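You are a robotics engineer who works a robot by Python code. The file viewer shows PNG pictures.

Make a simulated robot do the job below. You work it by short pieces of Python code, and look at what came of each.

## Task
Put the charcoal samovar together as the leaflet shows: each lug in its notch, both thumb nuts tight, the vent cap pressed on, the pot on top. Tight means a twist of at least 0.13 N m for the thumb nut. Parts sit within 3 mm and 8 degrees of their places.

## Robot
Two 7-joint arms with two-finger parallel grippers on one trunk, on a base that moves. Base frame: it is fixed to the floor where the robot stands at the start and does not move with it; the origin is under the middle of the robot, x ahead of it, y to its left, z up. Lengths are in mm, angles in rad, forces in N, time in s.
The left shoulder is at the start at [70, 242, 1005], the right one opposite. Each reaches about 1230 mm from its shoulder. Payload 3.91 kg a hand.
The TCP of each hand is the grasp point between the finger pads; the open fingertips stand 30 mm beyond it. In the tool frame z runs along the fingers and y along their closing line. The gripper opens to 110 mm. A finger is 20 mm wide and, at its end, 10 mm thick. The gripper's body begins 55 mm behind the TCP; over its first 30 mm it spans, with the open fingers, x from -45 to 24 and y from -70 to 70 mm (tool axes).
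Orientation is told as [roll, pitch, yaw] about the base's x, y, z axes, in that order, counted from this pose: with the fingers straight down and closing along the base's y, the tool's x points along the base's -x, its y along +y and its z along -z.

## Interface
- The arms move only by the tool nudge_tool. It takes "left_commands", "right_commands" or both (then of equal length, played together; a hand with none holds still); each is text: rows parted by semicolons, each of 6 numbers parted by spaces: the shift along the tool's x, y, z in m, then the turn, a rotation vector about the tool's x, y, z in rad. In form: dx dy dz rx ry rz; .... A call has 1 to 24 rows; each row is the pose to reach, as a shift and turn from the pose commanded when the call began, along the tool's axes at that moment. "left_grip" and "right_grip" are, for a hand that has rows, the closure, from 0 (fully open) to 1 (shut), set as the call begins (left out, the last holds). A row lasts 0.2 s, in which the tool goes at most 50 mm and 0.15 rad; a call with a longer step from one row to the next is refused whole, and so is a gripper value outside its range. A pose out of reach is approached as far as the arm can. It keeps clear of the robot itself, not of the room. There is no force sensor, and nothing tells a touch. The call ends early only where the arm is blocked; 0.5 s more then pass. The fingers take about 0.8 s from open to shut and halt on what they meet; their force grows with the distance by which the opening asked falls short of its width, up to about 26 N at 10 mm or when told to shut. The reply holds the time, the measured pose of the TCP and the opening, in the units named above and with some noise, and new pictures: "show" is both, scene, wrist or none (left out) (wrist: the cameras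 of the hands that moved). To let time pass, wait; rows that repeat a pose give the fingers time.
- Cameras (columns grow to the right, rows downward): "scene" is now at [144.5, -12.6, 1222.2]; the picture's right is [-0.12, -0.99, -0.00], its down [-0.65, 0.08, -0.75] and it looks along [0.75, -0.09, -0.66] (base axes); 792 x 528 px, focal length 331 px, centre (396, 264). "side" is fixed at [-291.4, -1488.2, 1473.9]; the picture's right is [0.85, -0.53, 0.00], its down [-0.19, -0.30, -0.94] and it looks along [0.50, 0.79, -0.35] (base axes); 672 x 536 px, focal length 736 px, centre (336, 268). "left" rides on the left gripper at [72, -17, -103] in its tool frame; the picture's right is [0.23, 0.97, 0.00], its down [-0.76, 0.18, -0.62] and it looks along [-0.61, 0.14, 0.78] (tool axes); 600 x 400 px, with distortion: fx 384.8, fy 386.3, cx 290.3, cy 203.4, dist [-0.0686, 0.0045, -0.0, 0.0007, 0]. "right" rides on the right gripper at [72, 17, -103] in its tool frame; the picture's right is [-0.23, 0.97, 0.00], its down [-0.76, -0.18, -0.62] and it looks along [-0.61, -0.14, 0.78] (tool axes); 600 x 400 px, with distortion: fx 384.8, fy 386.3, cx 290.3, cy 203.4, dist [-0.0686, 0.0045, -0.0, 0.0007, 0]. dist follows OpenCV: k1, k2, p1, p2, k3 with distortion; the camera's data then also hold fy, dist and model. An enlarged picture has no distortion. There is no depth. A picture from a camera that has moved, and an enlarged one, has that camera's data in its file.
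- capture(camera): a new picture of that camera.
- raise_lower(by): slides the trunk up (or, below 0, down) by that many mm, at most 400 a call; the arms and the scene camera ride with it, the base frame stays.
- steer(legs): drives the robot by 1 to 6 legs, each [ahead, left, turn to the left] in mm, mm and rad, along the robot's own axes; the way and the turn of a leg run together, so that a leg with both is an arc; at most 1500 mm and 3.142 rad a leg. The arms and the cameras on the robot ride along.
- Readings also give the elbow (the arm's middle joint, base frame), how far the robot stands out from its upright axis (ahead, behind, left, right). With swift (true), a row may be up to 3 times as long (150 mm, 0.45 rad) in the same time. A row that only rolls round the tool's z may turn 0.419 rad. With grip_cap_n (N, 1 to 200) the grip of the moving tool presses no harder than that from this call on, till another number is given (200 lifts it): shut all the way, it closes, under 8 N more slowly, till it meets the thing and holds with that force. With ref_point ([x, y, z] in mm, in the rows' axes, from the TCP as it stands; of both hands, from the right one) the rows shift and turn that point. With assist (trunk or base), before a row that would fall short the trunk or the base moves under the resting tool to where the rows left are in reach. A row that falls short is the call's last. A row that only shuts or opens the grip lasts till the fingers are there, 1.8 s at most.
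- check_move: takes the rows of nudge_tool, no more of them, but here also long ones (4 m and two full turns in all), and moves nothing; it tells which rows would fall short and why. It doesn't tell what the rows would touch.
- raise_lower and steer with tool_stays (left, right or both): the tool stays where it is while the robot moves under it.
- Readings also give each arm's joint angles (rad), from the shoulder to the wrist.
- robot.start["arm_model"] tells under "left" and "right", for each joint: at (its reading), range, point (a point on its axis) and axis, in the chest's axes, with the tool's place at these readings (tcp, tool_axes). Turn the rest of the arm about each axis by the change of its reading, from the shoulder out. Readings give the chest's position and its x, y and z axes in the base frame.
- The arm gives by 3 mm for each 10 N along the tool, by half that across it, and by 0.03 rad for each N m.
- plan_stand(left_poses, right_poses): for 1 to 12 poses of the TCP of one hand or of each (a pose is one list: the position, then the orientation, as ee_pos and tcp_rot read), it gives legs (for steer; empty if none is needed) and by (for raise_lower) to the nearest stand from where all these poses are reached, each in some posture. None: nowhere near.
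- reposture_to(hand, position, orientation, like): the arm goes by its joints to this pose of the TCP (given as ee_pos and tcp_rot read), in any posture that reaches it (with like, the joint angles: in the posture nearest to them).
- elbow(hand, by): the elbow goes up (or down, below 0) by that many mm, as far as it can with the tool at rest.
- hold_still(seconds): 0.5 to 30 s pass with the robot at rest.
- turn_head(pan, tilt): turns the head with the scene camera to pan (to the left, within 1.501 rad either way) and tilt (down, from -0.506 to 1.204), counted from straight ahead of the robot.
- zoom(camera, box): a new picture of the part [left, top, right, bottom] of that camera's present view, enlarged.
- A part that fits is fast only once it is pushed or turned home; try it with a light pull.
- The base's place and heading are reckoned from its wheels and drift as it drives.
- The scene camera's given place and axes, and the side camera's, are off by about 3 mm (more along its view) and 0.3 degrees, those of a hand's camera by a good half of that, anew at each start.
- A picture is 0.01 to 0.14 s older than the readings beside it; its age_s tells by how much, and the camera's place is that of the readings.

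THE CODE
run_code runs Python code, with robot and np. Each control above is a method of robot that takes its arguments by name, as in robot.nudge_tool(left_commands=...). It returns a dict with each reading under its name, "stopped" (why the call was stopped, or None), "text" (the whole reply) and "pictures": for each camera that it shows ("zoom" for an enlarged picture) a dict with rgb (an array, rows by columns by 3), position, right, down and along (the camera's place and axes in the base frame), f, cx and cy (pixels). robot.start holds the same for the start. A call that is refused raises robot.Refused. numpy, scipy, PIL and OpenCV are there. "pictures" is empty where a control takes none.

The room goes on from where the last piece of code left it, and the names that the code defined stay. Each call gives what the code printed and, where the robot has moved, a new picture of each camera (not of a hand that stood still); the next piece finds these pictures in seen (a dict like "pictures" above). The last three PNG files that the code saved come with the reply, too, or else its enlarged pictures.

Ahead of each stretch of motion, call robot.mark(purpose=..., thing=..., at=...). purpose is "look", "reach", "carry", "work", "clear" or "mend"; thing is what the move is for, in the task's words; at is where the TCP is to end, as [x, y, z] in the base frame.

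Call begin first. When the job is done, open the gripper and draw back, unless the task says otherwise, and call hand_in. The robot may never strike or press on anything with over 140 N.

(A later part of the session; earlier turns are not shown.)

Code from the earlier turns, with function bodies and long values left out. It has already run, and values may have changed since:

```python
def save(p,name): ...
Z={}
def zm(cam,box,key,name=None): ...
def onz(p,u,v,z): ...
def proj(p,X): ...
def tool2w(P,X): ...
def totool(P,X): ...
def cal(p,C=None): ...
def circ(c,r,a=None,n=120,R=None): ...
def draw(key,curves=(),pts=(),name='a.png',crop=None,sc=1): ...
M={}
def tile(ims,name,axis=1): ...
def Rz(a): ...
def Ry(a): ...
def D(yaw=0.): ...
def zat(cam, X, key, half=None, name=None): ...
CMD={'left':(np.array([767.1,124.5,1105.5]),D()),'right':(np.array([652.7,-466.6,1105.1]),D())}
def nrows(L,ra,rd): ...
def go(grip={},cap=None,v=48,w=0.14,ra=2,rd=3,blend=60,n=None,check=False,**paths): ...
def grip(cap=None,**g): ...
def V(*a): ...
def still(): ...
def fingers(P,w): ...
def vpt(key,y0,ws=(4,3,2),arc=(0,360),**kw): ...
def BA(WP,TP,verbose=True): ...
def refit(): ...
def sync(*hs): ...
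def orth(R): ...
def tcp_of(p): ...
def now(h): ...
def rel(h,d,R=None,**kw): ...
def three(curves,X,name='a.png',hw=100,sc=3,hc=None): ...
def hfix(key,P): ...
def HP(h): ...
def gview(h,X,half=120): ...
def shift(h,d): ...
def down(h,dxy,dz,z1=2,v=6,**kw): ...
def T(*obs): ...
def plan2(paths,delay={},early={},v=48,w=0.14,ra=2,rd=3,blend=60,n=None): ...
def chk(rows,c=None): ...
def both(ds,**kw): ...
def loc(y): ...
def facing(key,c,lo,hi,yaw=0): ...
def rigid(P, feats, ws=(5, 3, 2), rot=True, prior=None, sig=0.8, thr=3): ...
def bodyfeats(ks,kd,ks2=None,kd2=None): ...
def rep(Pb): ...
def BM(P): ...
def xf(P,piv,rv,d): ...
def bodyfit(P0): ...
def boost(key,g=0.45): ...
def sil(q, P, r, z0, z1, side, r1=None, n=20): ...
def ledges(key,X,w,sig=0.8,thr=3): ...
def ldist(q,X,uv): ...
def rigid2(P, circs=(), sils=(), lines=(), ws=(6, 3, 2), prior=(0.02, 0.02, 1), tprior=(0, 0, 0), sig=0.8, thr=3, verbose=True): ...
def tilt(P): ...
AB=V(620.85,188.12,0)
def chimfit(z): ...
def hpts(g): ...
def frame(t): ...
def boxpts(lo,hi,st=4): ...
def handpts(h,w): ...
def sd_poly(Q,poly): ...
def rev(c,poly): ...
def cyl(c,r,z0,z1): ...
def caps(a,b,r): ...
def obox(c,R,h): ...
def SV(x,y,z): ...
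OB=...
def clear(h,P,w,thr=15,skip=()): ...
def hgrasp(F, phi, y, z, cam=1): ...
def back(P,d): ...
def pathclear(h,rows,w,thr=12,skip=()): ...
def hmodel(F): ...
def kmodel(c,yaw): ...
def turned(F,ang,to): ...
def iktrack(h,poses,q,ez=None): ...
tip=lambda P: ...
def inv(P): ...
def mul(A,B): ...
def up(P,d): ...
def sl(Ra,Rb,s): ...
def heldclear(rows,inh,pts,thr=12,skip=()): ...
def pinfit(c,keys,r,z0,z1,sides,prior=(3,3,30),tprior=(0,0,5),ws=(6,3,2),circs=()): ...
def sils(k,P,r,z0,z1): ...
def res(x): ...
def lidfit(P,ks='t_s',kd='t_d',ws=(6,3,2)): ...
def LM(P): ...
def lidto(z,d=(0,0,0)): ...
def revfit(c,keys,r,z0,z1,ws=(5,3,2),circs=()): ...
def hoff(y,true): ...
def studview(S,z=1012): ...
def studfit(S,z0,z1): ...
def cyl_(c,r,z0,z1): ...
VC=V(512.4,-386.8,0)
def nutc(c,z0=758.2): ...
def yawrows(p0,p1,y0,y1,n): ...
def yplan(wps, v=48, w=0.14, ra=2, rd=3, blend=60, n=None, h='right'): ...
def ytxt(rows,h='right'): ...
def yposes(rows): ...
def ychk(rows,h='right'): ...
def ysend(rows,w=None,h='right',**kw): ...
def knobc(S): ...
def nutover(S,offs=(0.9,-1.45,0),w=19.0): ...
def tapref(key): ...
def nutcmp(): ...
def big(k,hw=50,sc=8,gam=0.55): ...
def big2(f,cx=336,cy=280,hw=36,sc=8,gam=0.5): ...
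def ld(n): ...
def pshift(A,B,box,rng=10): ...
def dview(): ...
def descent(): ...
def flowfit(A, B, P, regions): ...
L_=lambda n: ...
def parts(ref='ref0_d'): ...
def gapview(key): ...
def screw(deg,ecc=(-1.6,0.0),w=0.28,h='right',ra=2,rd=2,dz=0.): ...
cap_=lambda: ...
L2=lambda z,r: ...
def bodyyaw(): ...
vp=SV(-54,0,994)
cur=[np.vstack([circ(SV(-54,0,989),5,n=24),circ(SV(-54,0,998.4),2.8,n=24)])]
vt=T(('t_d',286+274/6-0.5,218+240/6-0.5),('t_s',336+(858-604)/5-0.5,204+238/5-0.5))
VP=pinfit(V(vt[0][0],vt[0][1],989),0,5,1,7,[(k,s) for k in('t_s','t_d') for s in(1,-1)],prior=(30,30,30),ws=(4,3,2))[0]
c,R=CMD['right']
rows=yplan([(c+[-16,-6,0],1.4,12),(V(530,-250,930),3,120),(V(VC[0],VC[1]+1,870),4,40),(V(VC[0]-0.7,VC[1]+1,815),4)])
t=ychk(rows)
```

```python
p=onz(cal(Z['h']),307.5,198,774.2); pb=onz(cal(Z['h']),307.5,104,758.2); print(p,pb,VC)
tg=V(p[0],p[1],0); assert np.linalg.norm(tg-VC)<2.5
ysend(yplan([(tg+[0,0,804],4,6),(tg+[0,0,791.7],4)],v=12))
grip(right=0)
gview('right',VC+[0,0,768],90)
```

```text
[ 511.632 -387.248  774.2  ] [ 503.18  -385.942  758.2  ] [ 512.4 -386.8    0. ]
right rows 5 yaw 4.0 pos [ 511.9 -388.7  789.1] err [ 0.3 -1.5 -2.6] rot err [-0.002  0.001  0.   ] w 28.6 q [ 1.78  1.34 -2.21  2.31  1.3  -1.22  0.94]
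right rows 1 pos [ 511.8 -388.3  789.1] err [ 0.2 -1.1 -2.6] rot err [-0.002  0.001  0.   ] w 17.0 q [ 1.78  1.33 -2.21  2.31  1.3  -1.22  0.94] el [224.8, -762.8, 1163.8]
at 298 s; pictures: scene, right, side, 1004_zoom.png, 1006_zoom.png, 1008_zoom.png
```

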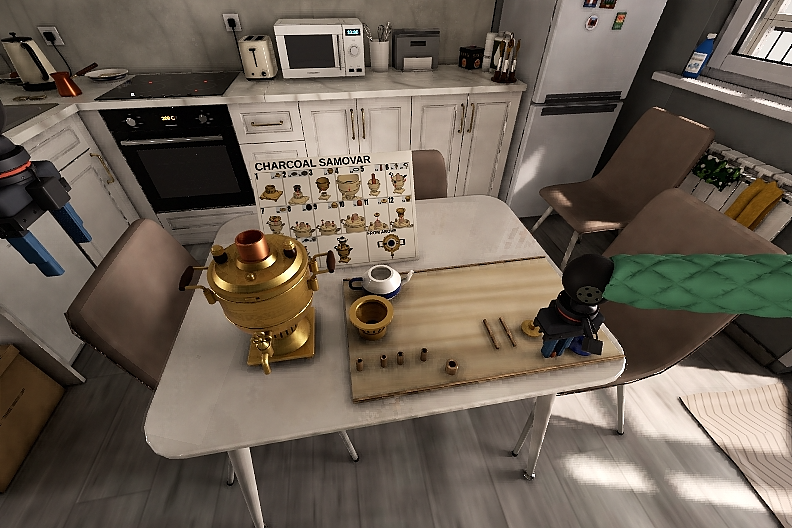

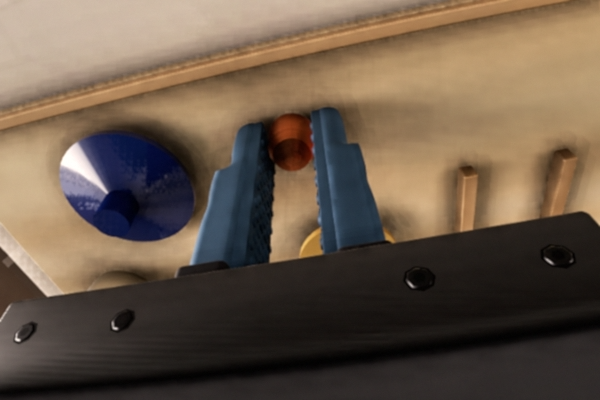

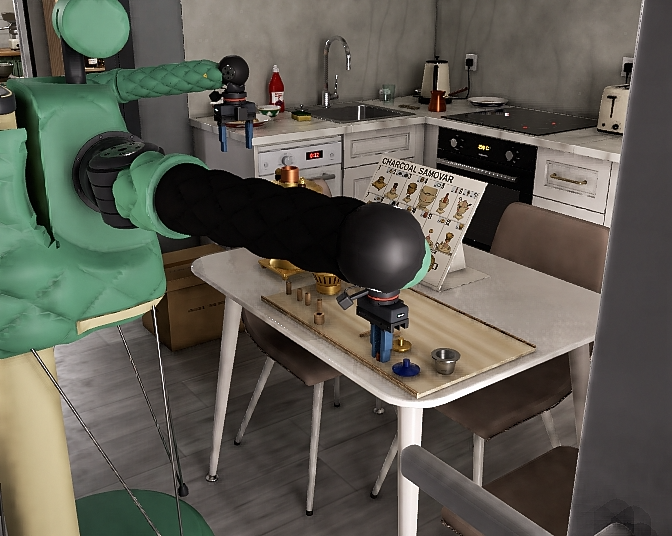

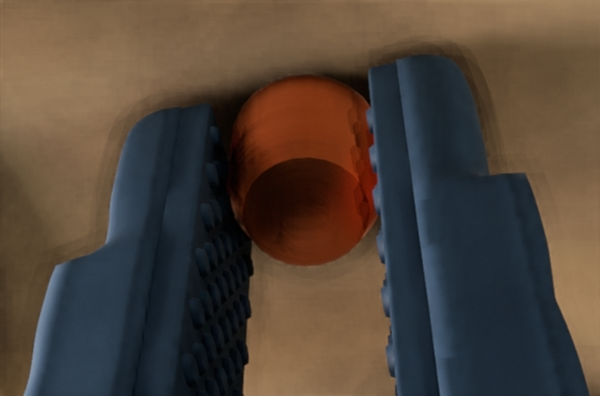

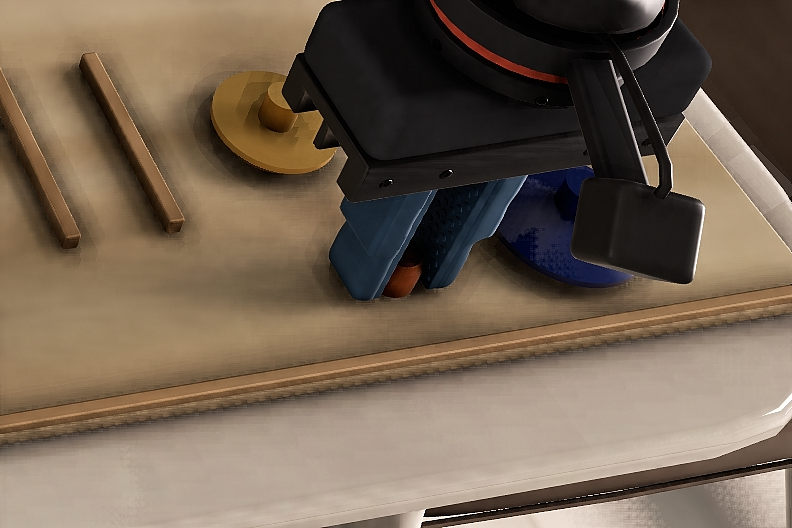

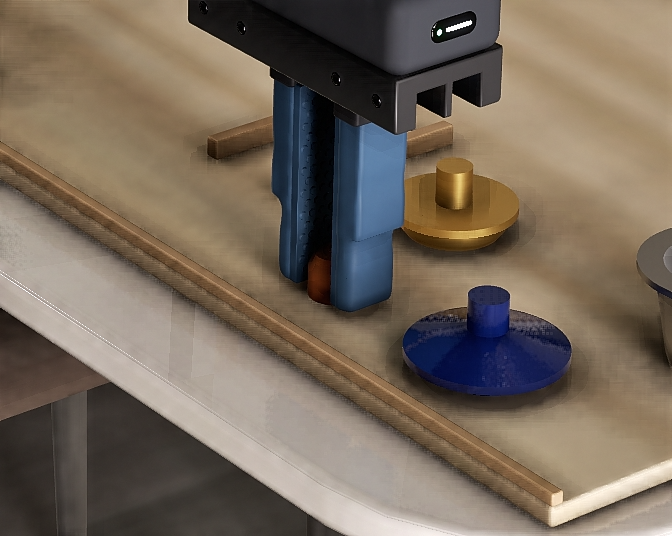

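```python
p=onz(cal(Z['h']),307,211,774.2); CAPt=totool(HP('right'),p[None])[0]; print(CAPt)
c,R=CMD['right']; OB.pop('vcap',None)
yv=22; e=D(np.radians(yv))@(CAPt*[1,1,0]); tgt=V(VP[0]-e[0]-0.3,VP[1]-e[1]+1.0,1035.5); print(tgt)
print(clear('right',(tgt-[0,0,14],D(np.radians(yv))),26,thr=12))
rows=yplan([(c+[0,0,100],5,60),(V(535,-20,1070),16,140),(V(560,165,1068),21,25),(tgt+[0,0,15],yv,12),(tgt,yv)],rd=4)
print(len(rows),pathclear('right',yposes(rows),18)); t=ychk(rows); print(t[:300])
def capover(offs=(0.3,-1.0,0),w=17.):
    gview('right',V(VP[0],VP[1],1000),75)
    P=(CMD['right'][0]+np.array(offs),CMD['right'][1]); hfix('h',P); ct=tool2w(P,CAPt[None])[0]; print('cap top model',ct)
    cur=[np.vstack([circ(ct,7,n=28),circ(ct-[0,0,16],9,n=36)]),np.vstack([circ(VP,5,n=24),circ(VP+[0,0,9.5],2.8,n=16)]),fingers(P,w)]
    three(cur,V(VP[0],VP[1],1000),hw=75,sc=4)
if 'every row is in reach' in t and len(rows)<=24:
    robot.mark(purpose='carry',thing='vent cap',at=[float(tgt[0]),float(tgt[1]),1022.5])
    ysend(rows); capover()
```

```text
[ 0.63   0.063 17.5  ]
[ 567.528  187.107 1035.5  ]
[(2.5, 'f+', 'lid'), (2.5, 'f-', 'lid')]
18 {('f-', 'lid'): (9.9, 17)}
every row is in reach
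right rows 18 yaw 22.0 pos [ 568.6  185.7 1034.5] err [ 1.1 -1.4 -1. ] rot err [0.003 0.002 0.001] w 17.0 q [ 1.89  0.19 -1.73  1.94  1.83 -1.37  1.31]
cap top model [ 567.221  185.93  1018.   ]
at 302 s; pictures: scene, right, side, a.png
```

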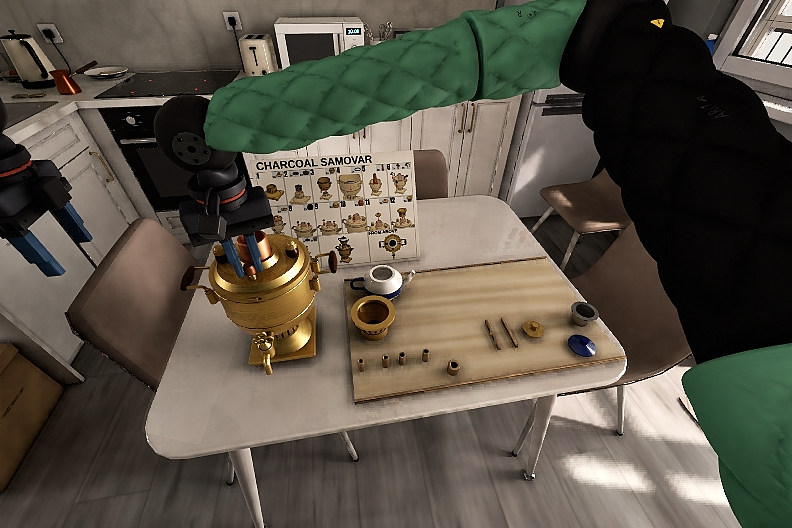

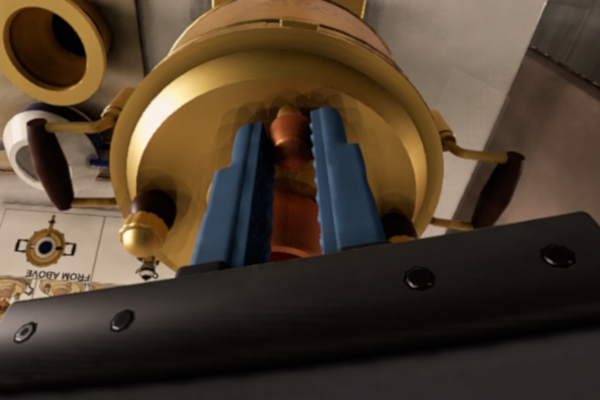

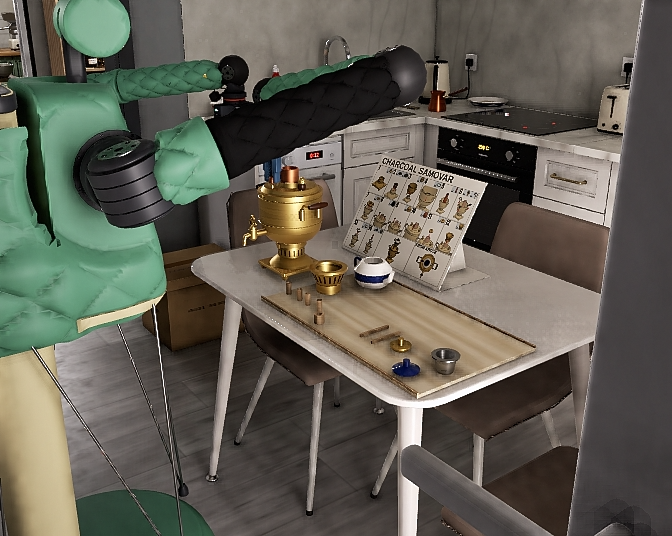

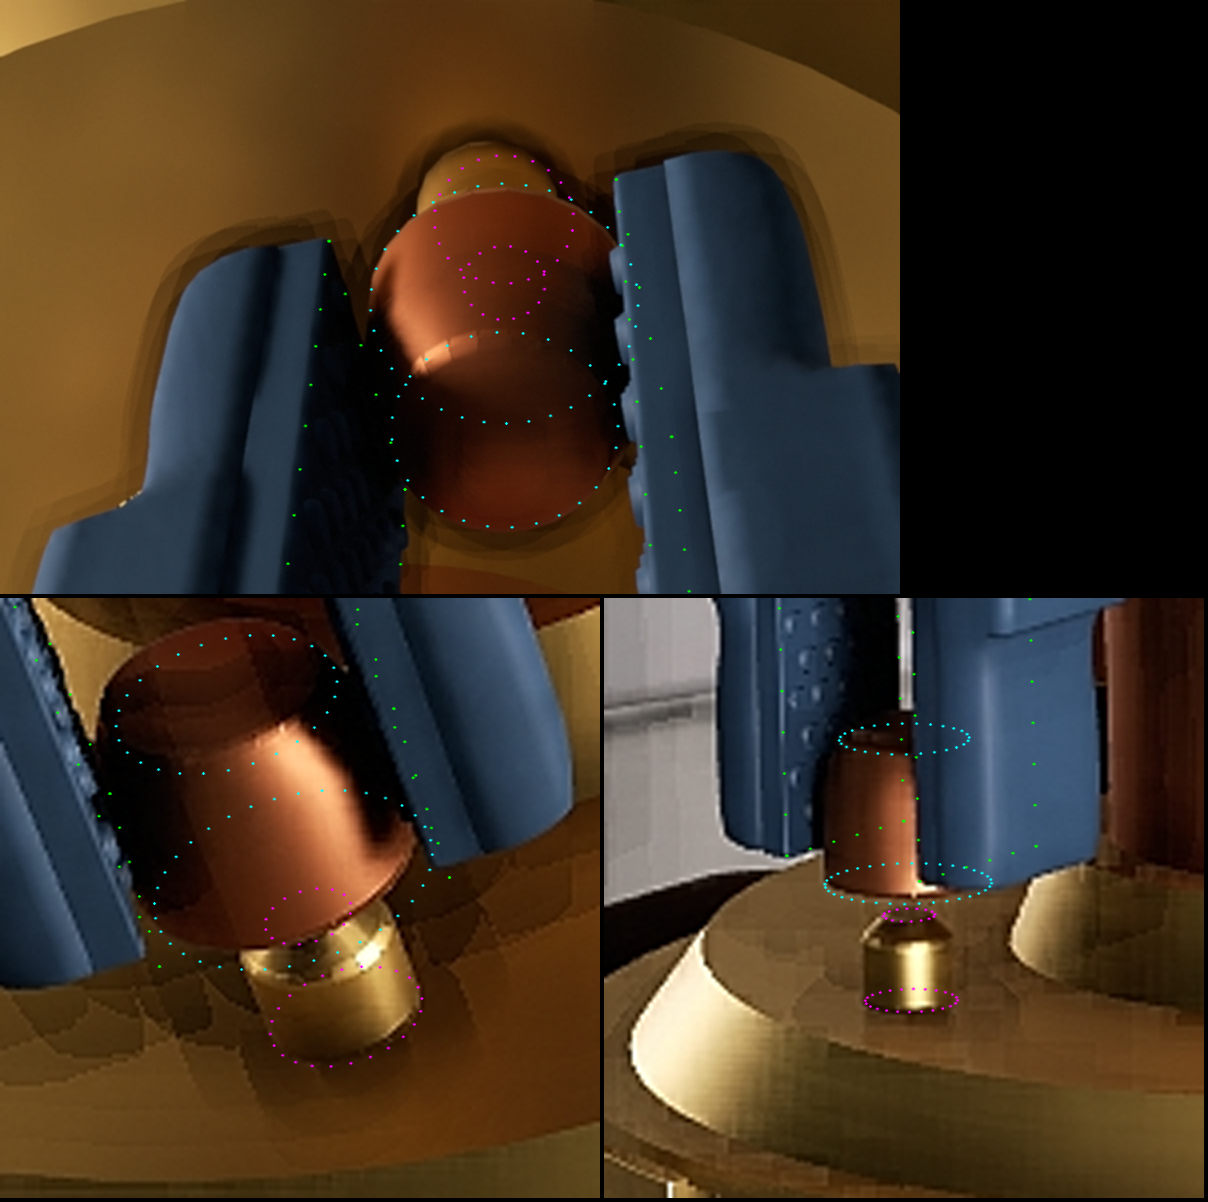

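```python
c,R=CMD['right']
zat('side',SV(0,0,870),'ref2_d',90)
ysend(yplan([(c+[-0.65,-1.1,-1.5],yv,0.8),(c+[-0.65,-1.1,-13],yv)],v=3))
capover((0.95,0.1,0)); parts('ref2_d')
```

```text
right rows 7 yaw 22.0 pos [ 566.6  185.3 1019.9] err [-0.3 -0.7 -2.6] rot err [0.003 0.002 0.001] w 17.0 q [ 1.89  0.19 -1.75  1.95  1.81 -1.35  1.32]
cap top model [ 567.221  185.93  1005.   ]
{'tap': [0.0, 0.0], 'baseL': [0.0, 0.0], 'baseF': [0.0, 0.0], 'handleR': [0.0, 0.0], 'lidlug': [0.0, 0.0], 'knobR': [0.0, 0.0], 'chim': [0.0, 0.0], 'vent': [-2.0, 1.75]}
at 304 s; pictures: scene, right, side, a.png
```

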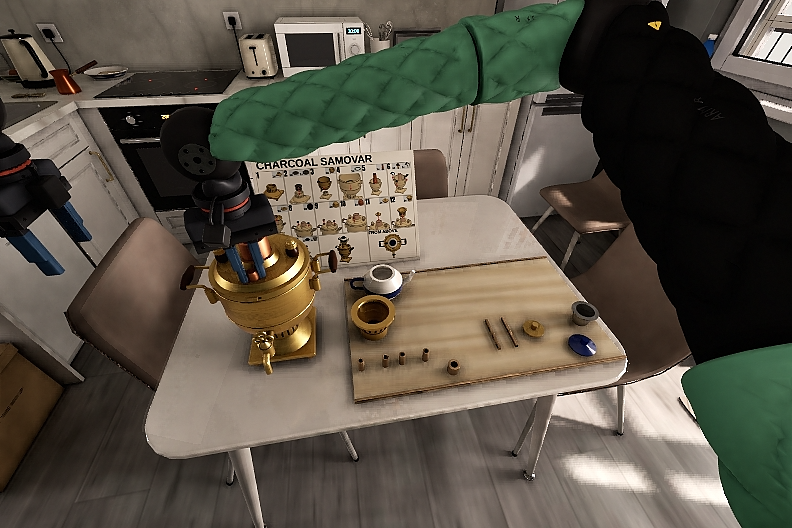

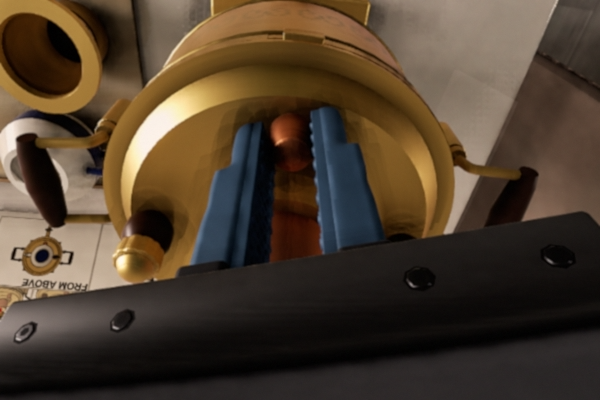

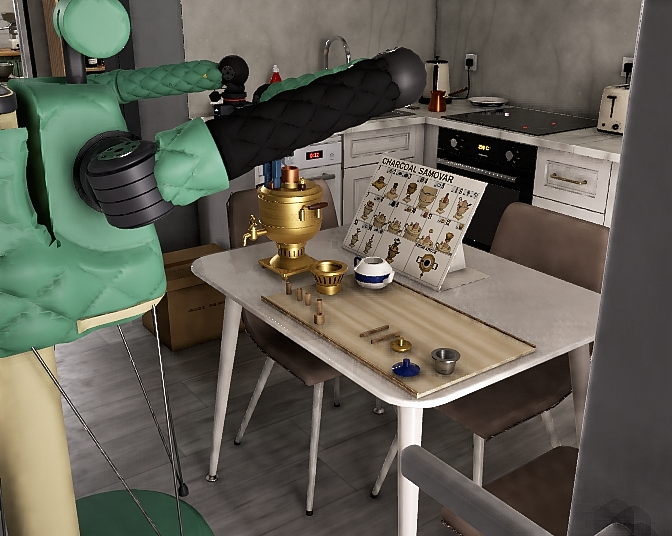

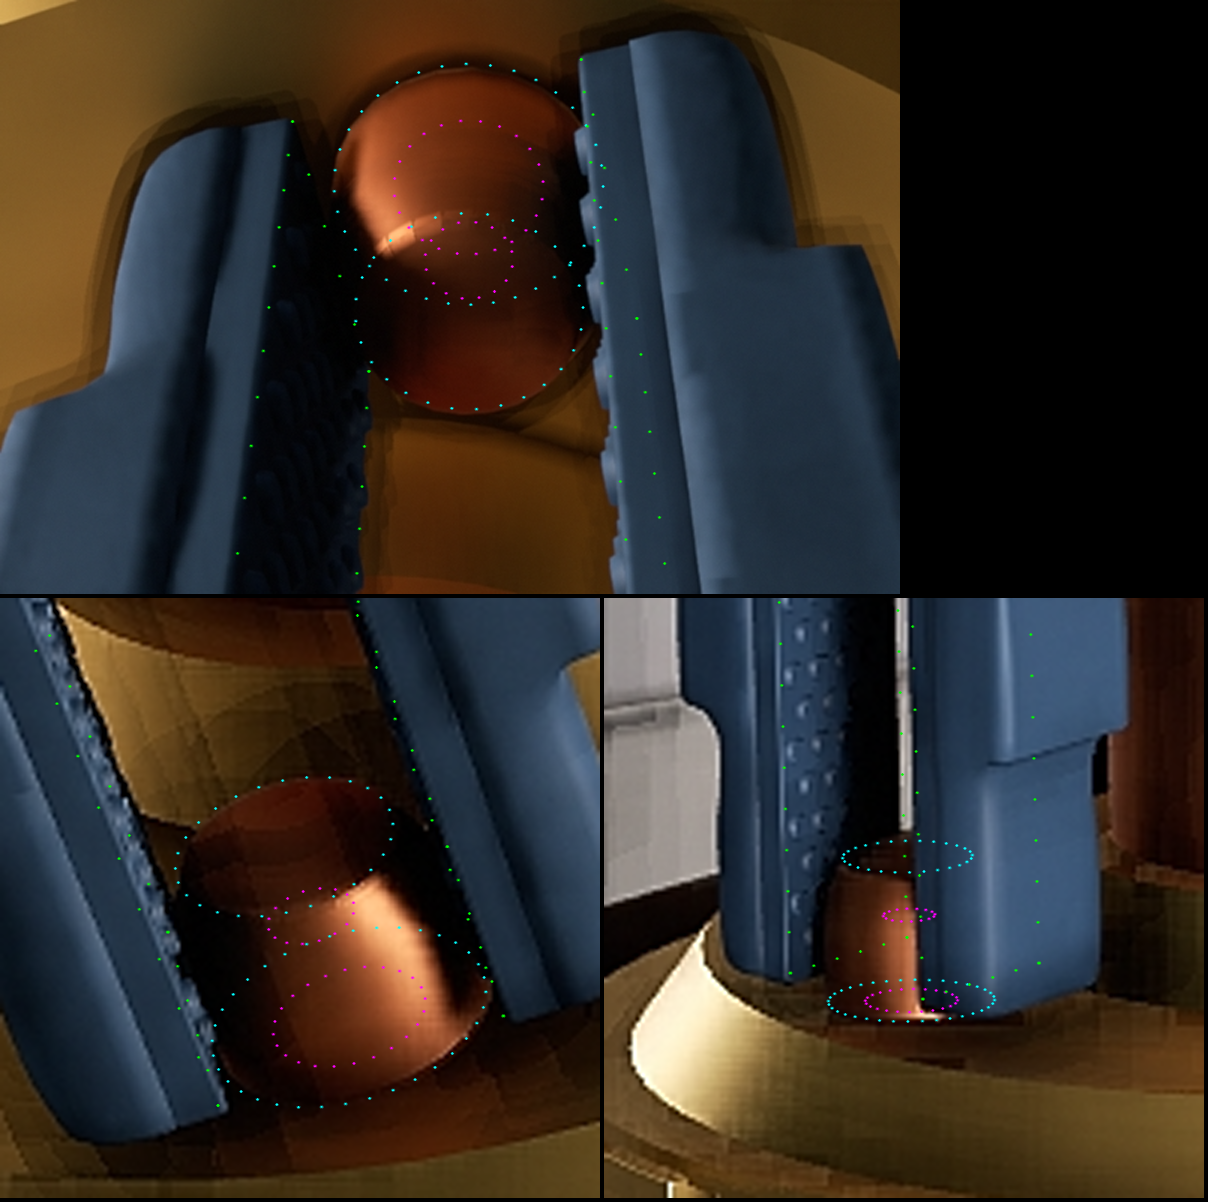

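```python
c,R=CMD['right']; Z['cap0']=Z['t_d']; Z['cap0h']=Z['h']
robot.mark(purpose='work',thing='vent cap',at=[float(c[0]),float(c[1]),float(c[2]-6.5)])
ysend(yplan([(c+[0,0,-6.5],yv)],v=2.5))
capover((0.95,0.1,6.5)); parts('ref2_d')
tile([big('cap0',45,7,0.7),big('t_d',45,7,0.7)],'b.png')
```

```text
right rows 5 yaw 22.0 pos [ 567.   185.3 1018.7] err [ 0.1 -0.7  2.7] rot err [0.005 0.002 0.001] w 17.4 q [ 1.88  0.19 -1.75  1.95  1.81 -1.34  1.32]
cap top model [ 567.221  185.93  1005.   ]
{'tap': [0.0, 0.0], 'baseL': [0.0, 0.0], 'baseF': [0.0, 0.0], 'handleR': [0.0, 0.0], 'lidlug': [0.0, 0.0], 'knobR': [0.0, 0.0], 'chim': [0.0, 0.0], 'vent': [-2.25, -9.5]}
at 305 s; pictures: scene, side, a.png, b.png
```

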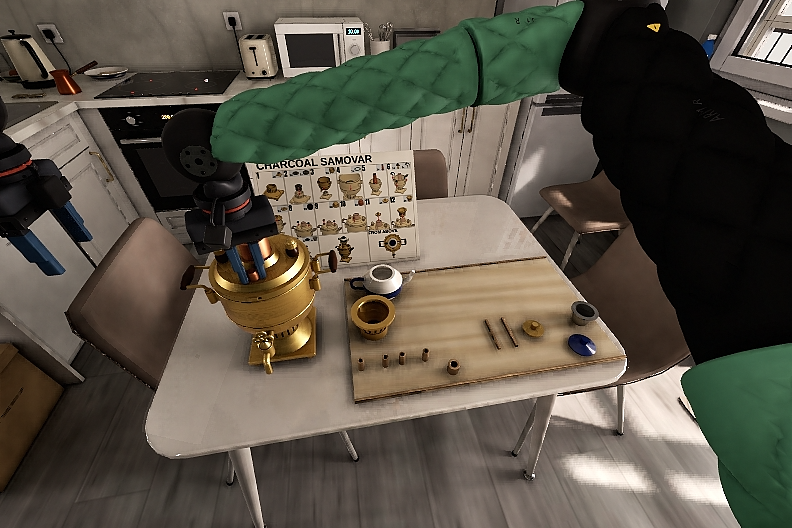

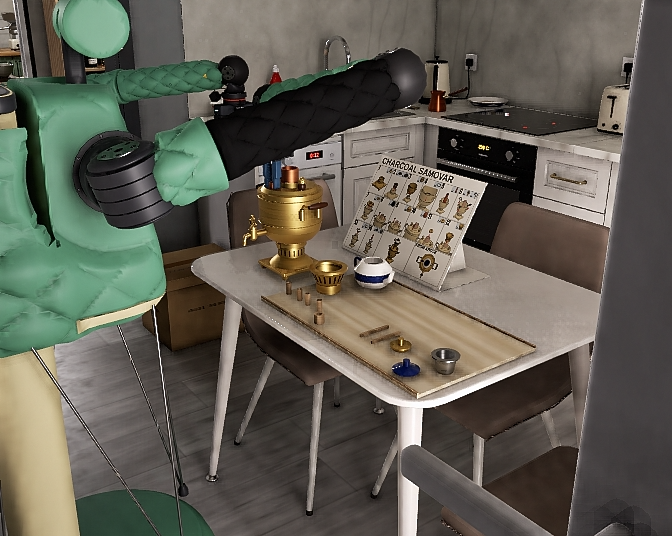

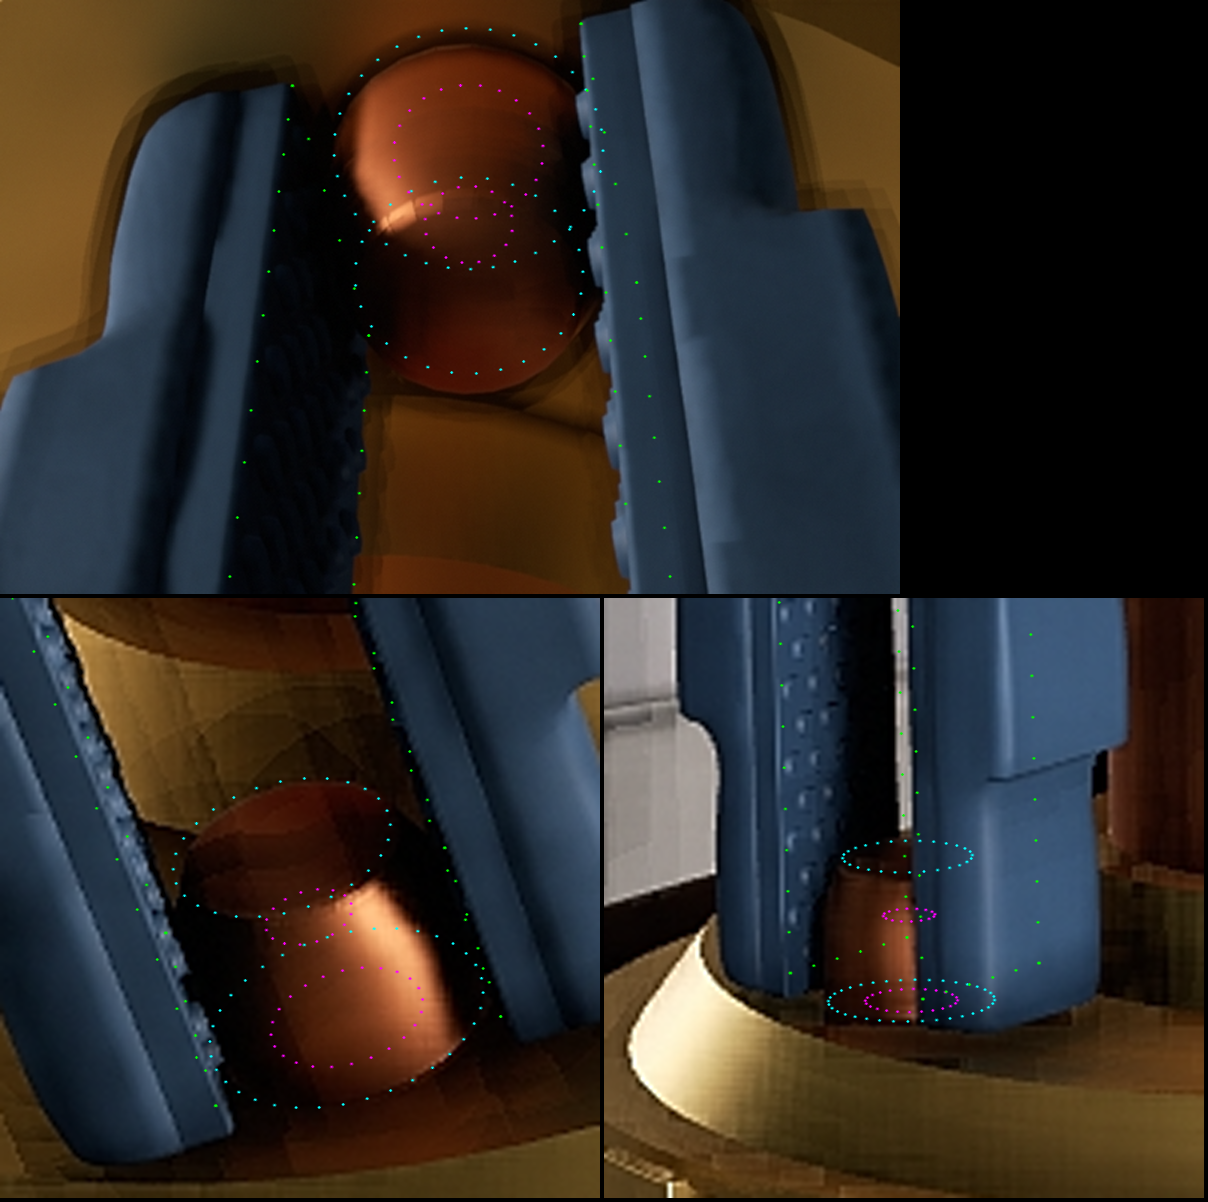

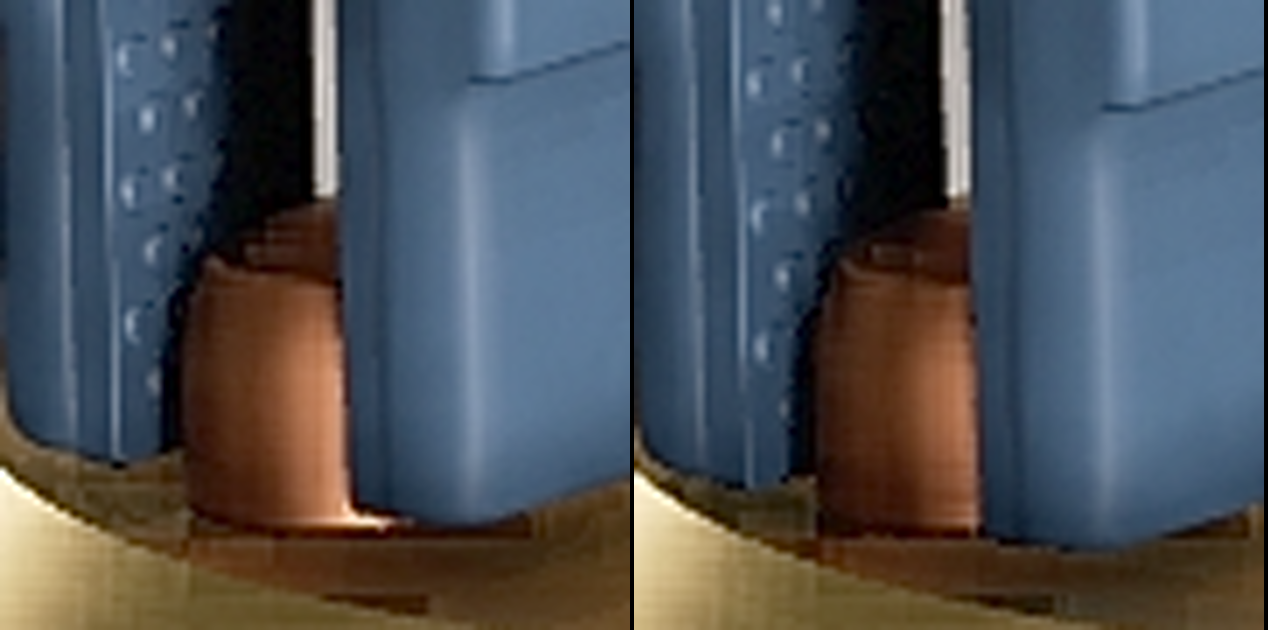

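```python
c,R=CMD['right']; Z['cap0']=Z['t_d']; Z['cap0s']=Z['t_s']
ysend(yplan([(c+[0,0,7.2],yv)],v=3))
capover((0.95,0.1,-0.7)); parts('ref2_d')
tile([big('cap0',100,3,0.7),big('t_d',100,3,0.7)],'b.png')
```

```text
right rows 5 yaw 22.0 pos [ 566.5  183.8 1019.6] err [-0.4 -2.2 -3.6] rot err [0.004 0.005 0.001] w 16.9 q [ 1.88  0.2  -1.75  1.95  1.81 -1.35  1.32]
cap top model [ 567.221  185.93  1005.   ]
{'tap': [0.25, 0.25], 'baseL': [0.0, 0.0], 'baseF': [0.0, 0.0], 'handleR': [0.5, 0.0], 'lidlug': [0.75, 0.25], 'knobR': [1.0, -0.5], 'chim': [0.0, 0.0], 'vent': [-2.0, 0.75]}
at 307 s; pictures: scene, side, a.png, b.png
```

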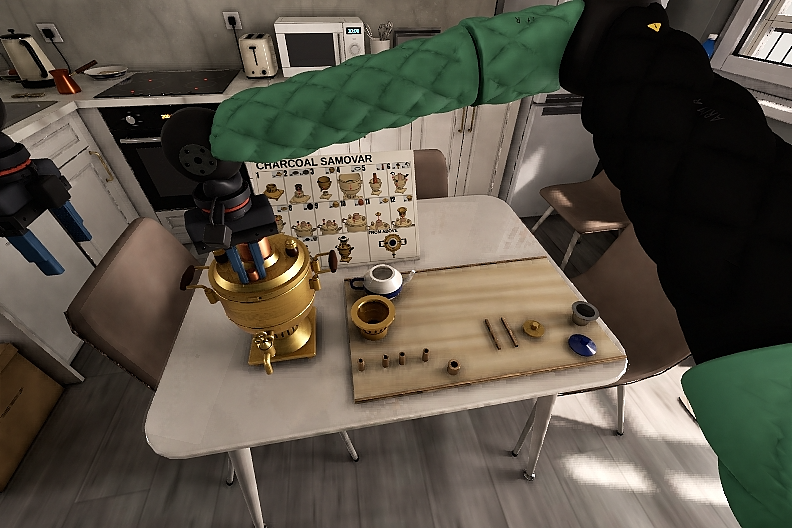

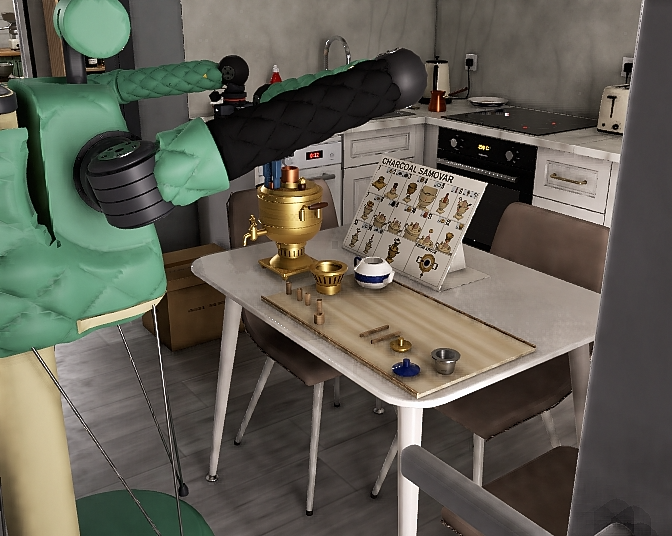

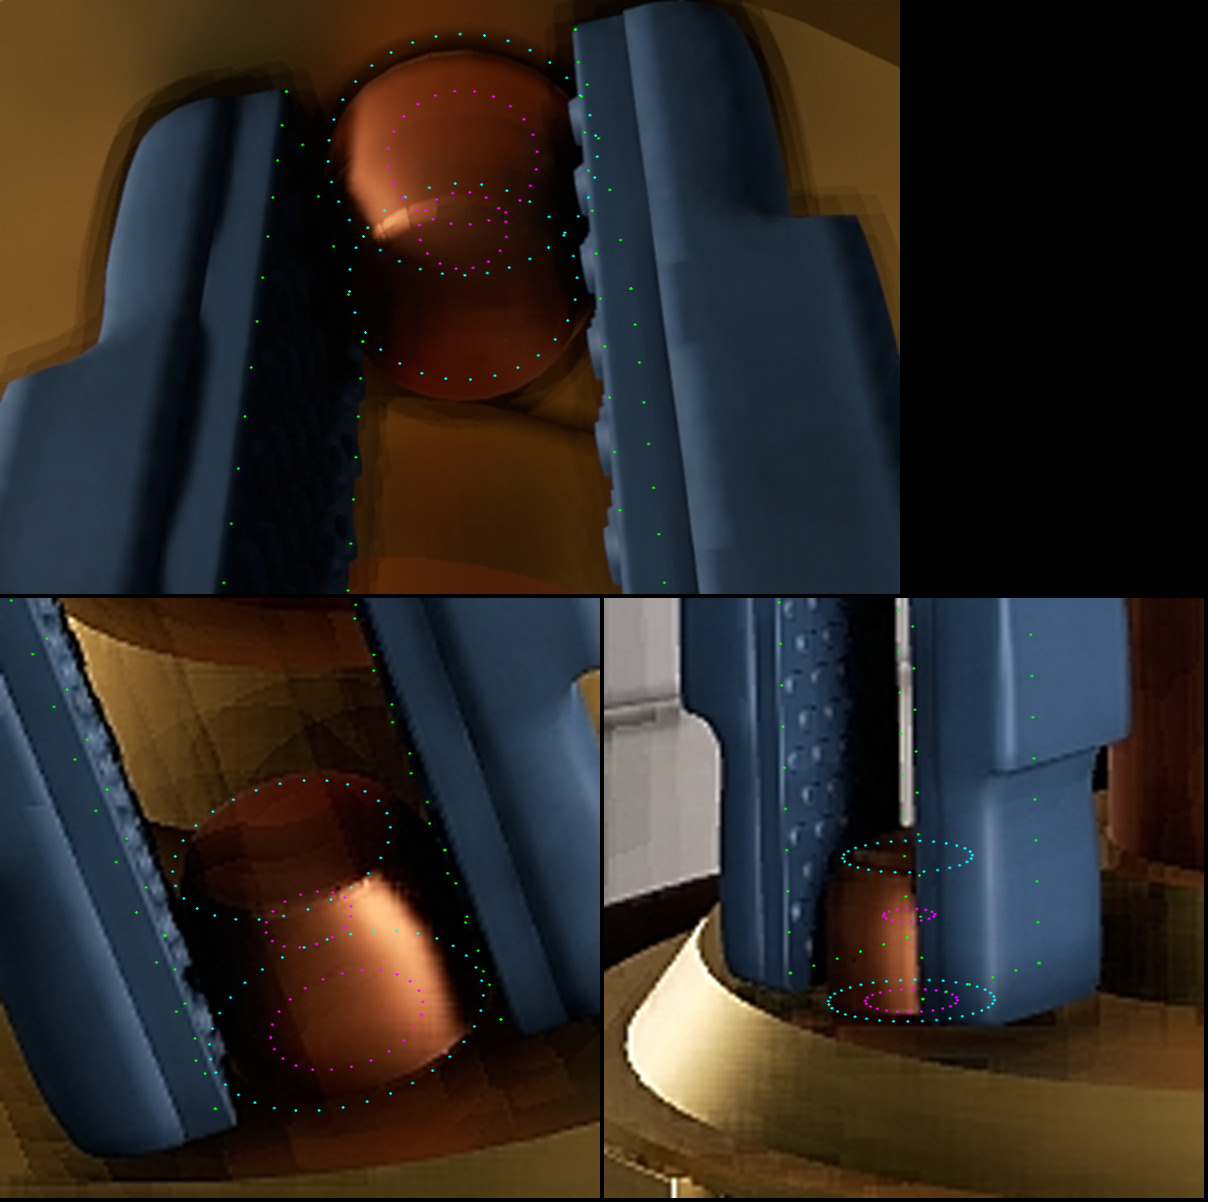

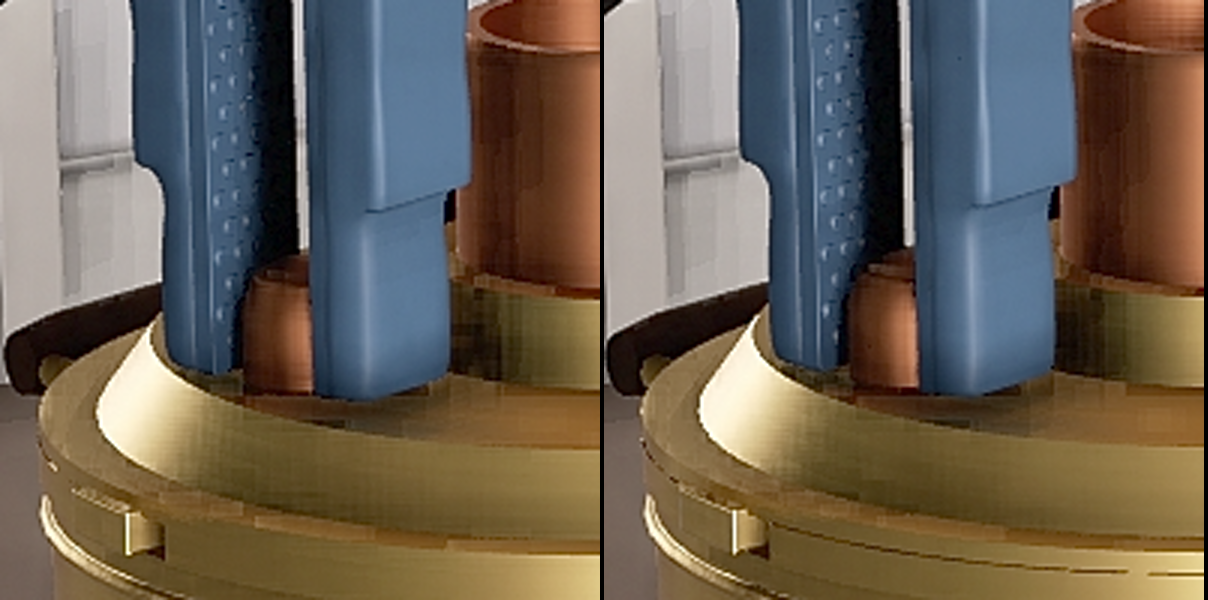

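```python
c,R=CMD['right']
ysend(yplan([(c+[0,0,-3.5],yv)],v=3))
robot.mark(purpose='clear',thing='vent cap',at=[float(c[0]),float(c[1]),1065.])
grip(right=26)
capover((0.95,0.1,2.8),26); parts('ref2_d')
tile([big('cap0',100,3,0.7),big('t_d',100,3,0.7)],'b.png')
print(M['damp_post'],[k for k in M])
```

```text
right rows 4 yaw 22.0 pos [ 566.4  184.1 1019.1] err [-0.5 -1.9 -0.6] rot err [0.002 0.002 0.001] w 16.9 q [ 1.88  0.19 -1.75  1.95  1.81 -1.35  1.32]
right rows 1 pos [ 566.1  184.8 1017.3] err [-0.8 -1.2 -2.4] rot err [ 0.002  0.002 -0.002] w 26.1 q [ 1.88  0.19 -1.75  1.95  1.81 -1.35  1.32] el [583.8, -312.2, 1312.3]
cap top model [ 567.221  185.93  1005.   ]
{'tap': [0.25, 0.25], 'baseL': [0.0, 0.0], 'baseF': [0.0, 0.0], 'handleR': [0.5, 0.0], 'lidlug': [0.25, 0.25], 'knobR': [0.25, 0.0], 'chim': [0.25, 0.0], 'vent': [-0.5, -8.75]}
[ 576.336 -369.627  783.169    6.512] ['pan_out', 'pan_post', 'grate_out', 'grate_post', 'gask_out', 'gask_in', 'damp_out', 'damp_post', 'chim_out', 'crown_out', 'lidhole', 'lidcol', 'str_out', 'str_in', 'plid_knob', 'pot_out', 'base_in', 'body_out', 'chim_in', 'flange']
at 308 s; pictures: scene, right, side, a.png, b.png
```

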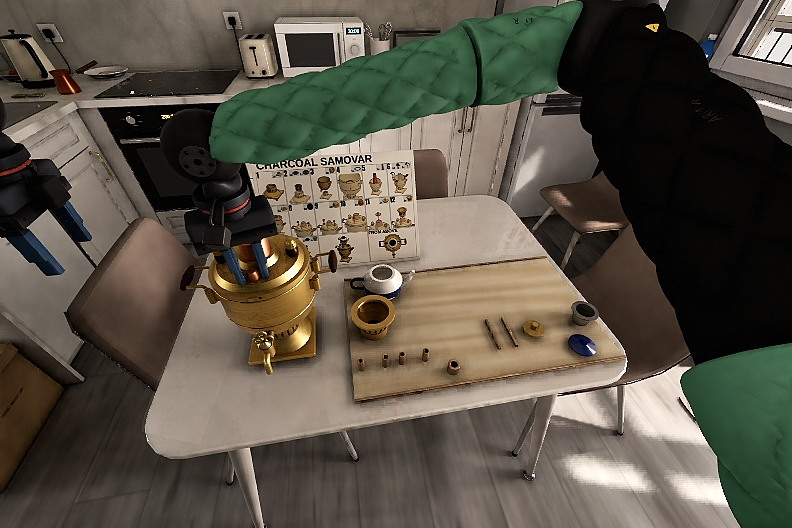

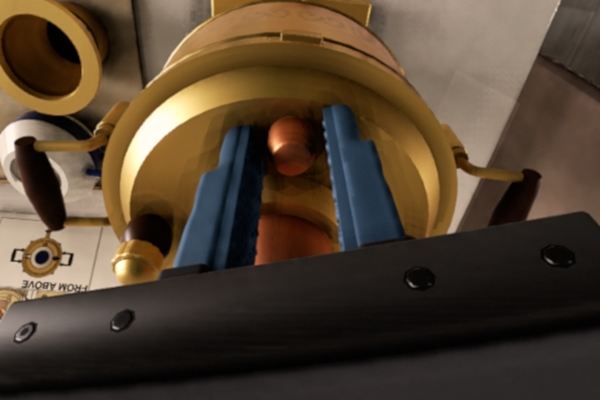

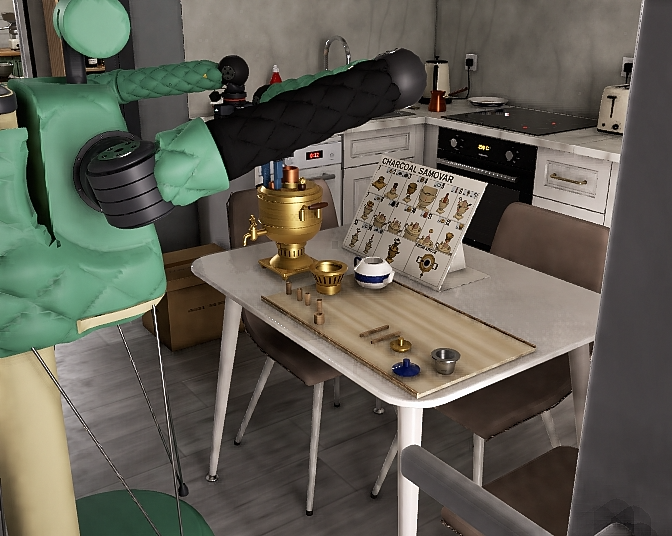

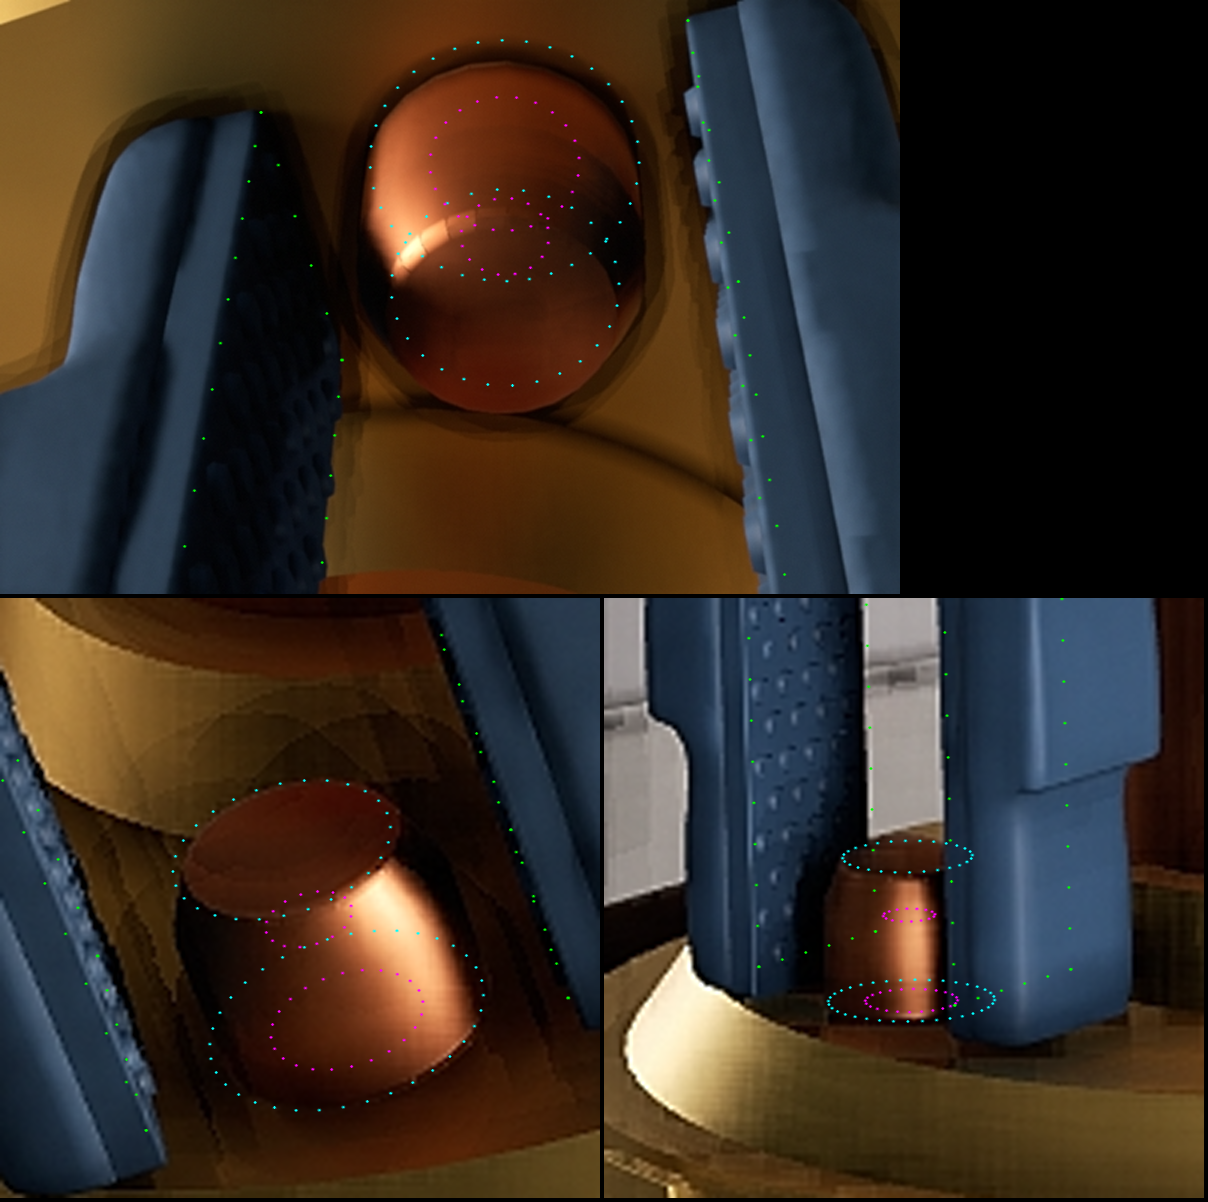

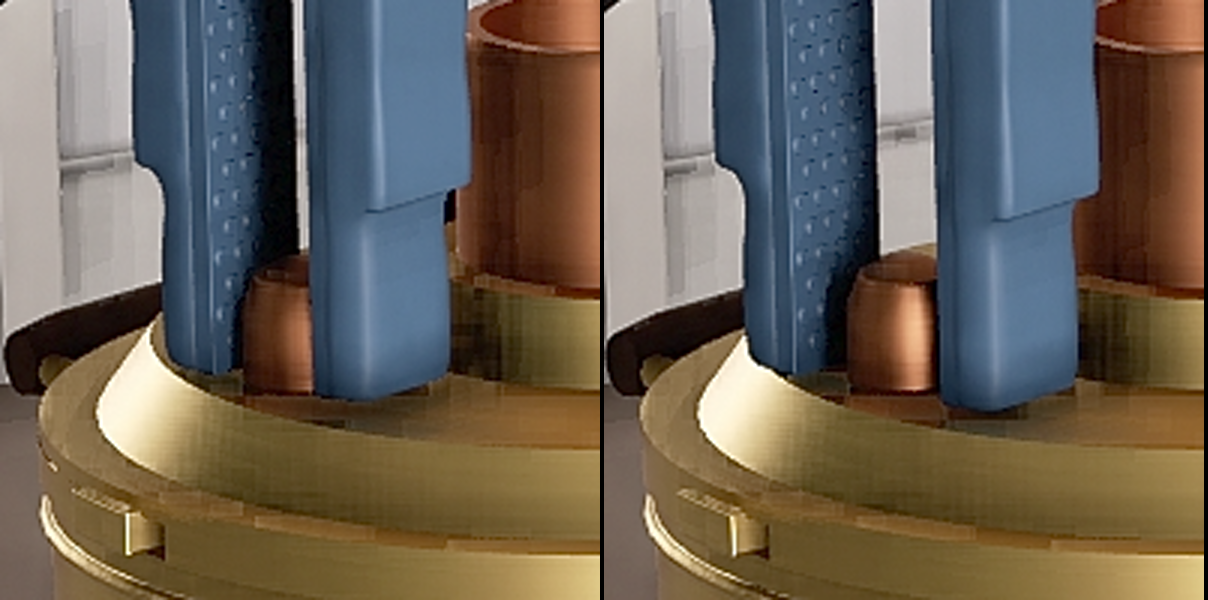

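```python
zm('scene',[335,195,425,270],'lf1','a.png')
zm('side',[385,215,475,285],'lf2','b.png')
zm('side',[338,215,408,270],'lf3','c.png')
```

```text
at 308 s; pictures: a.png, b.png, c.png
```

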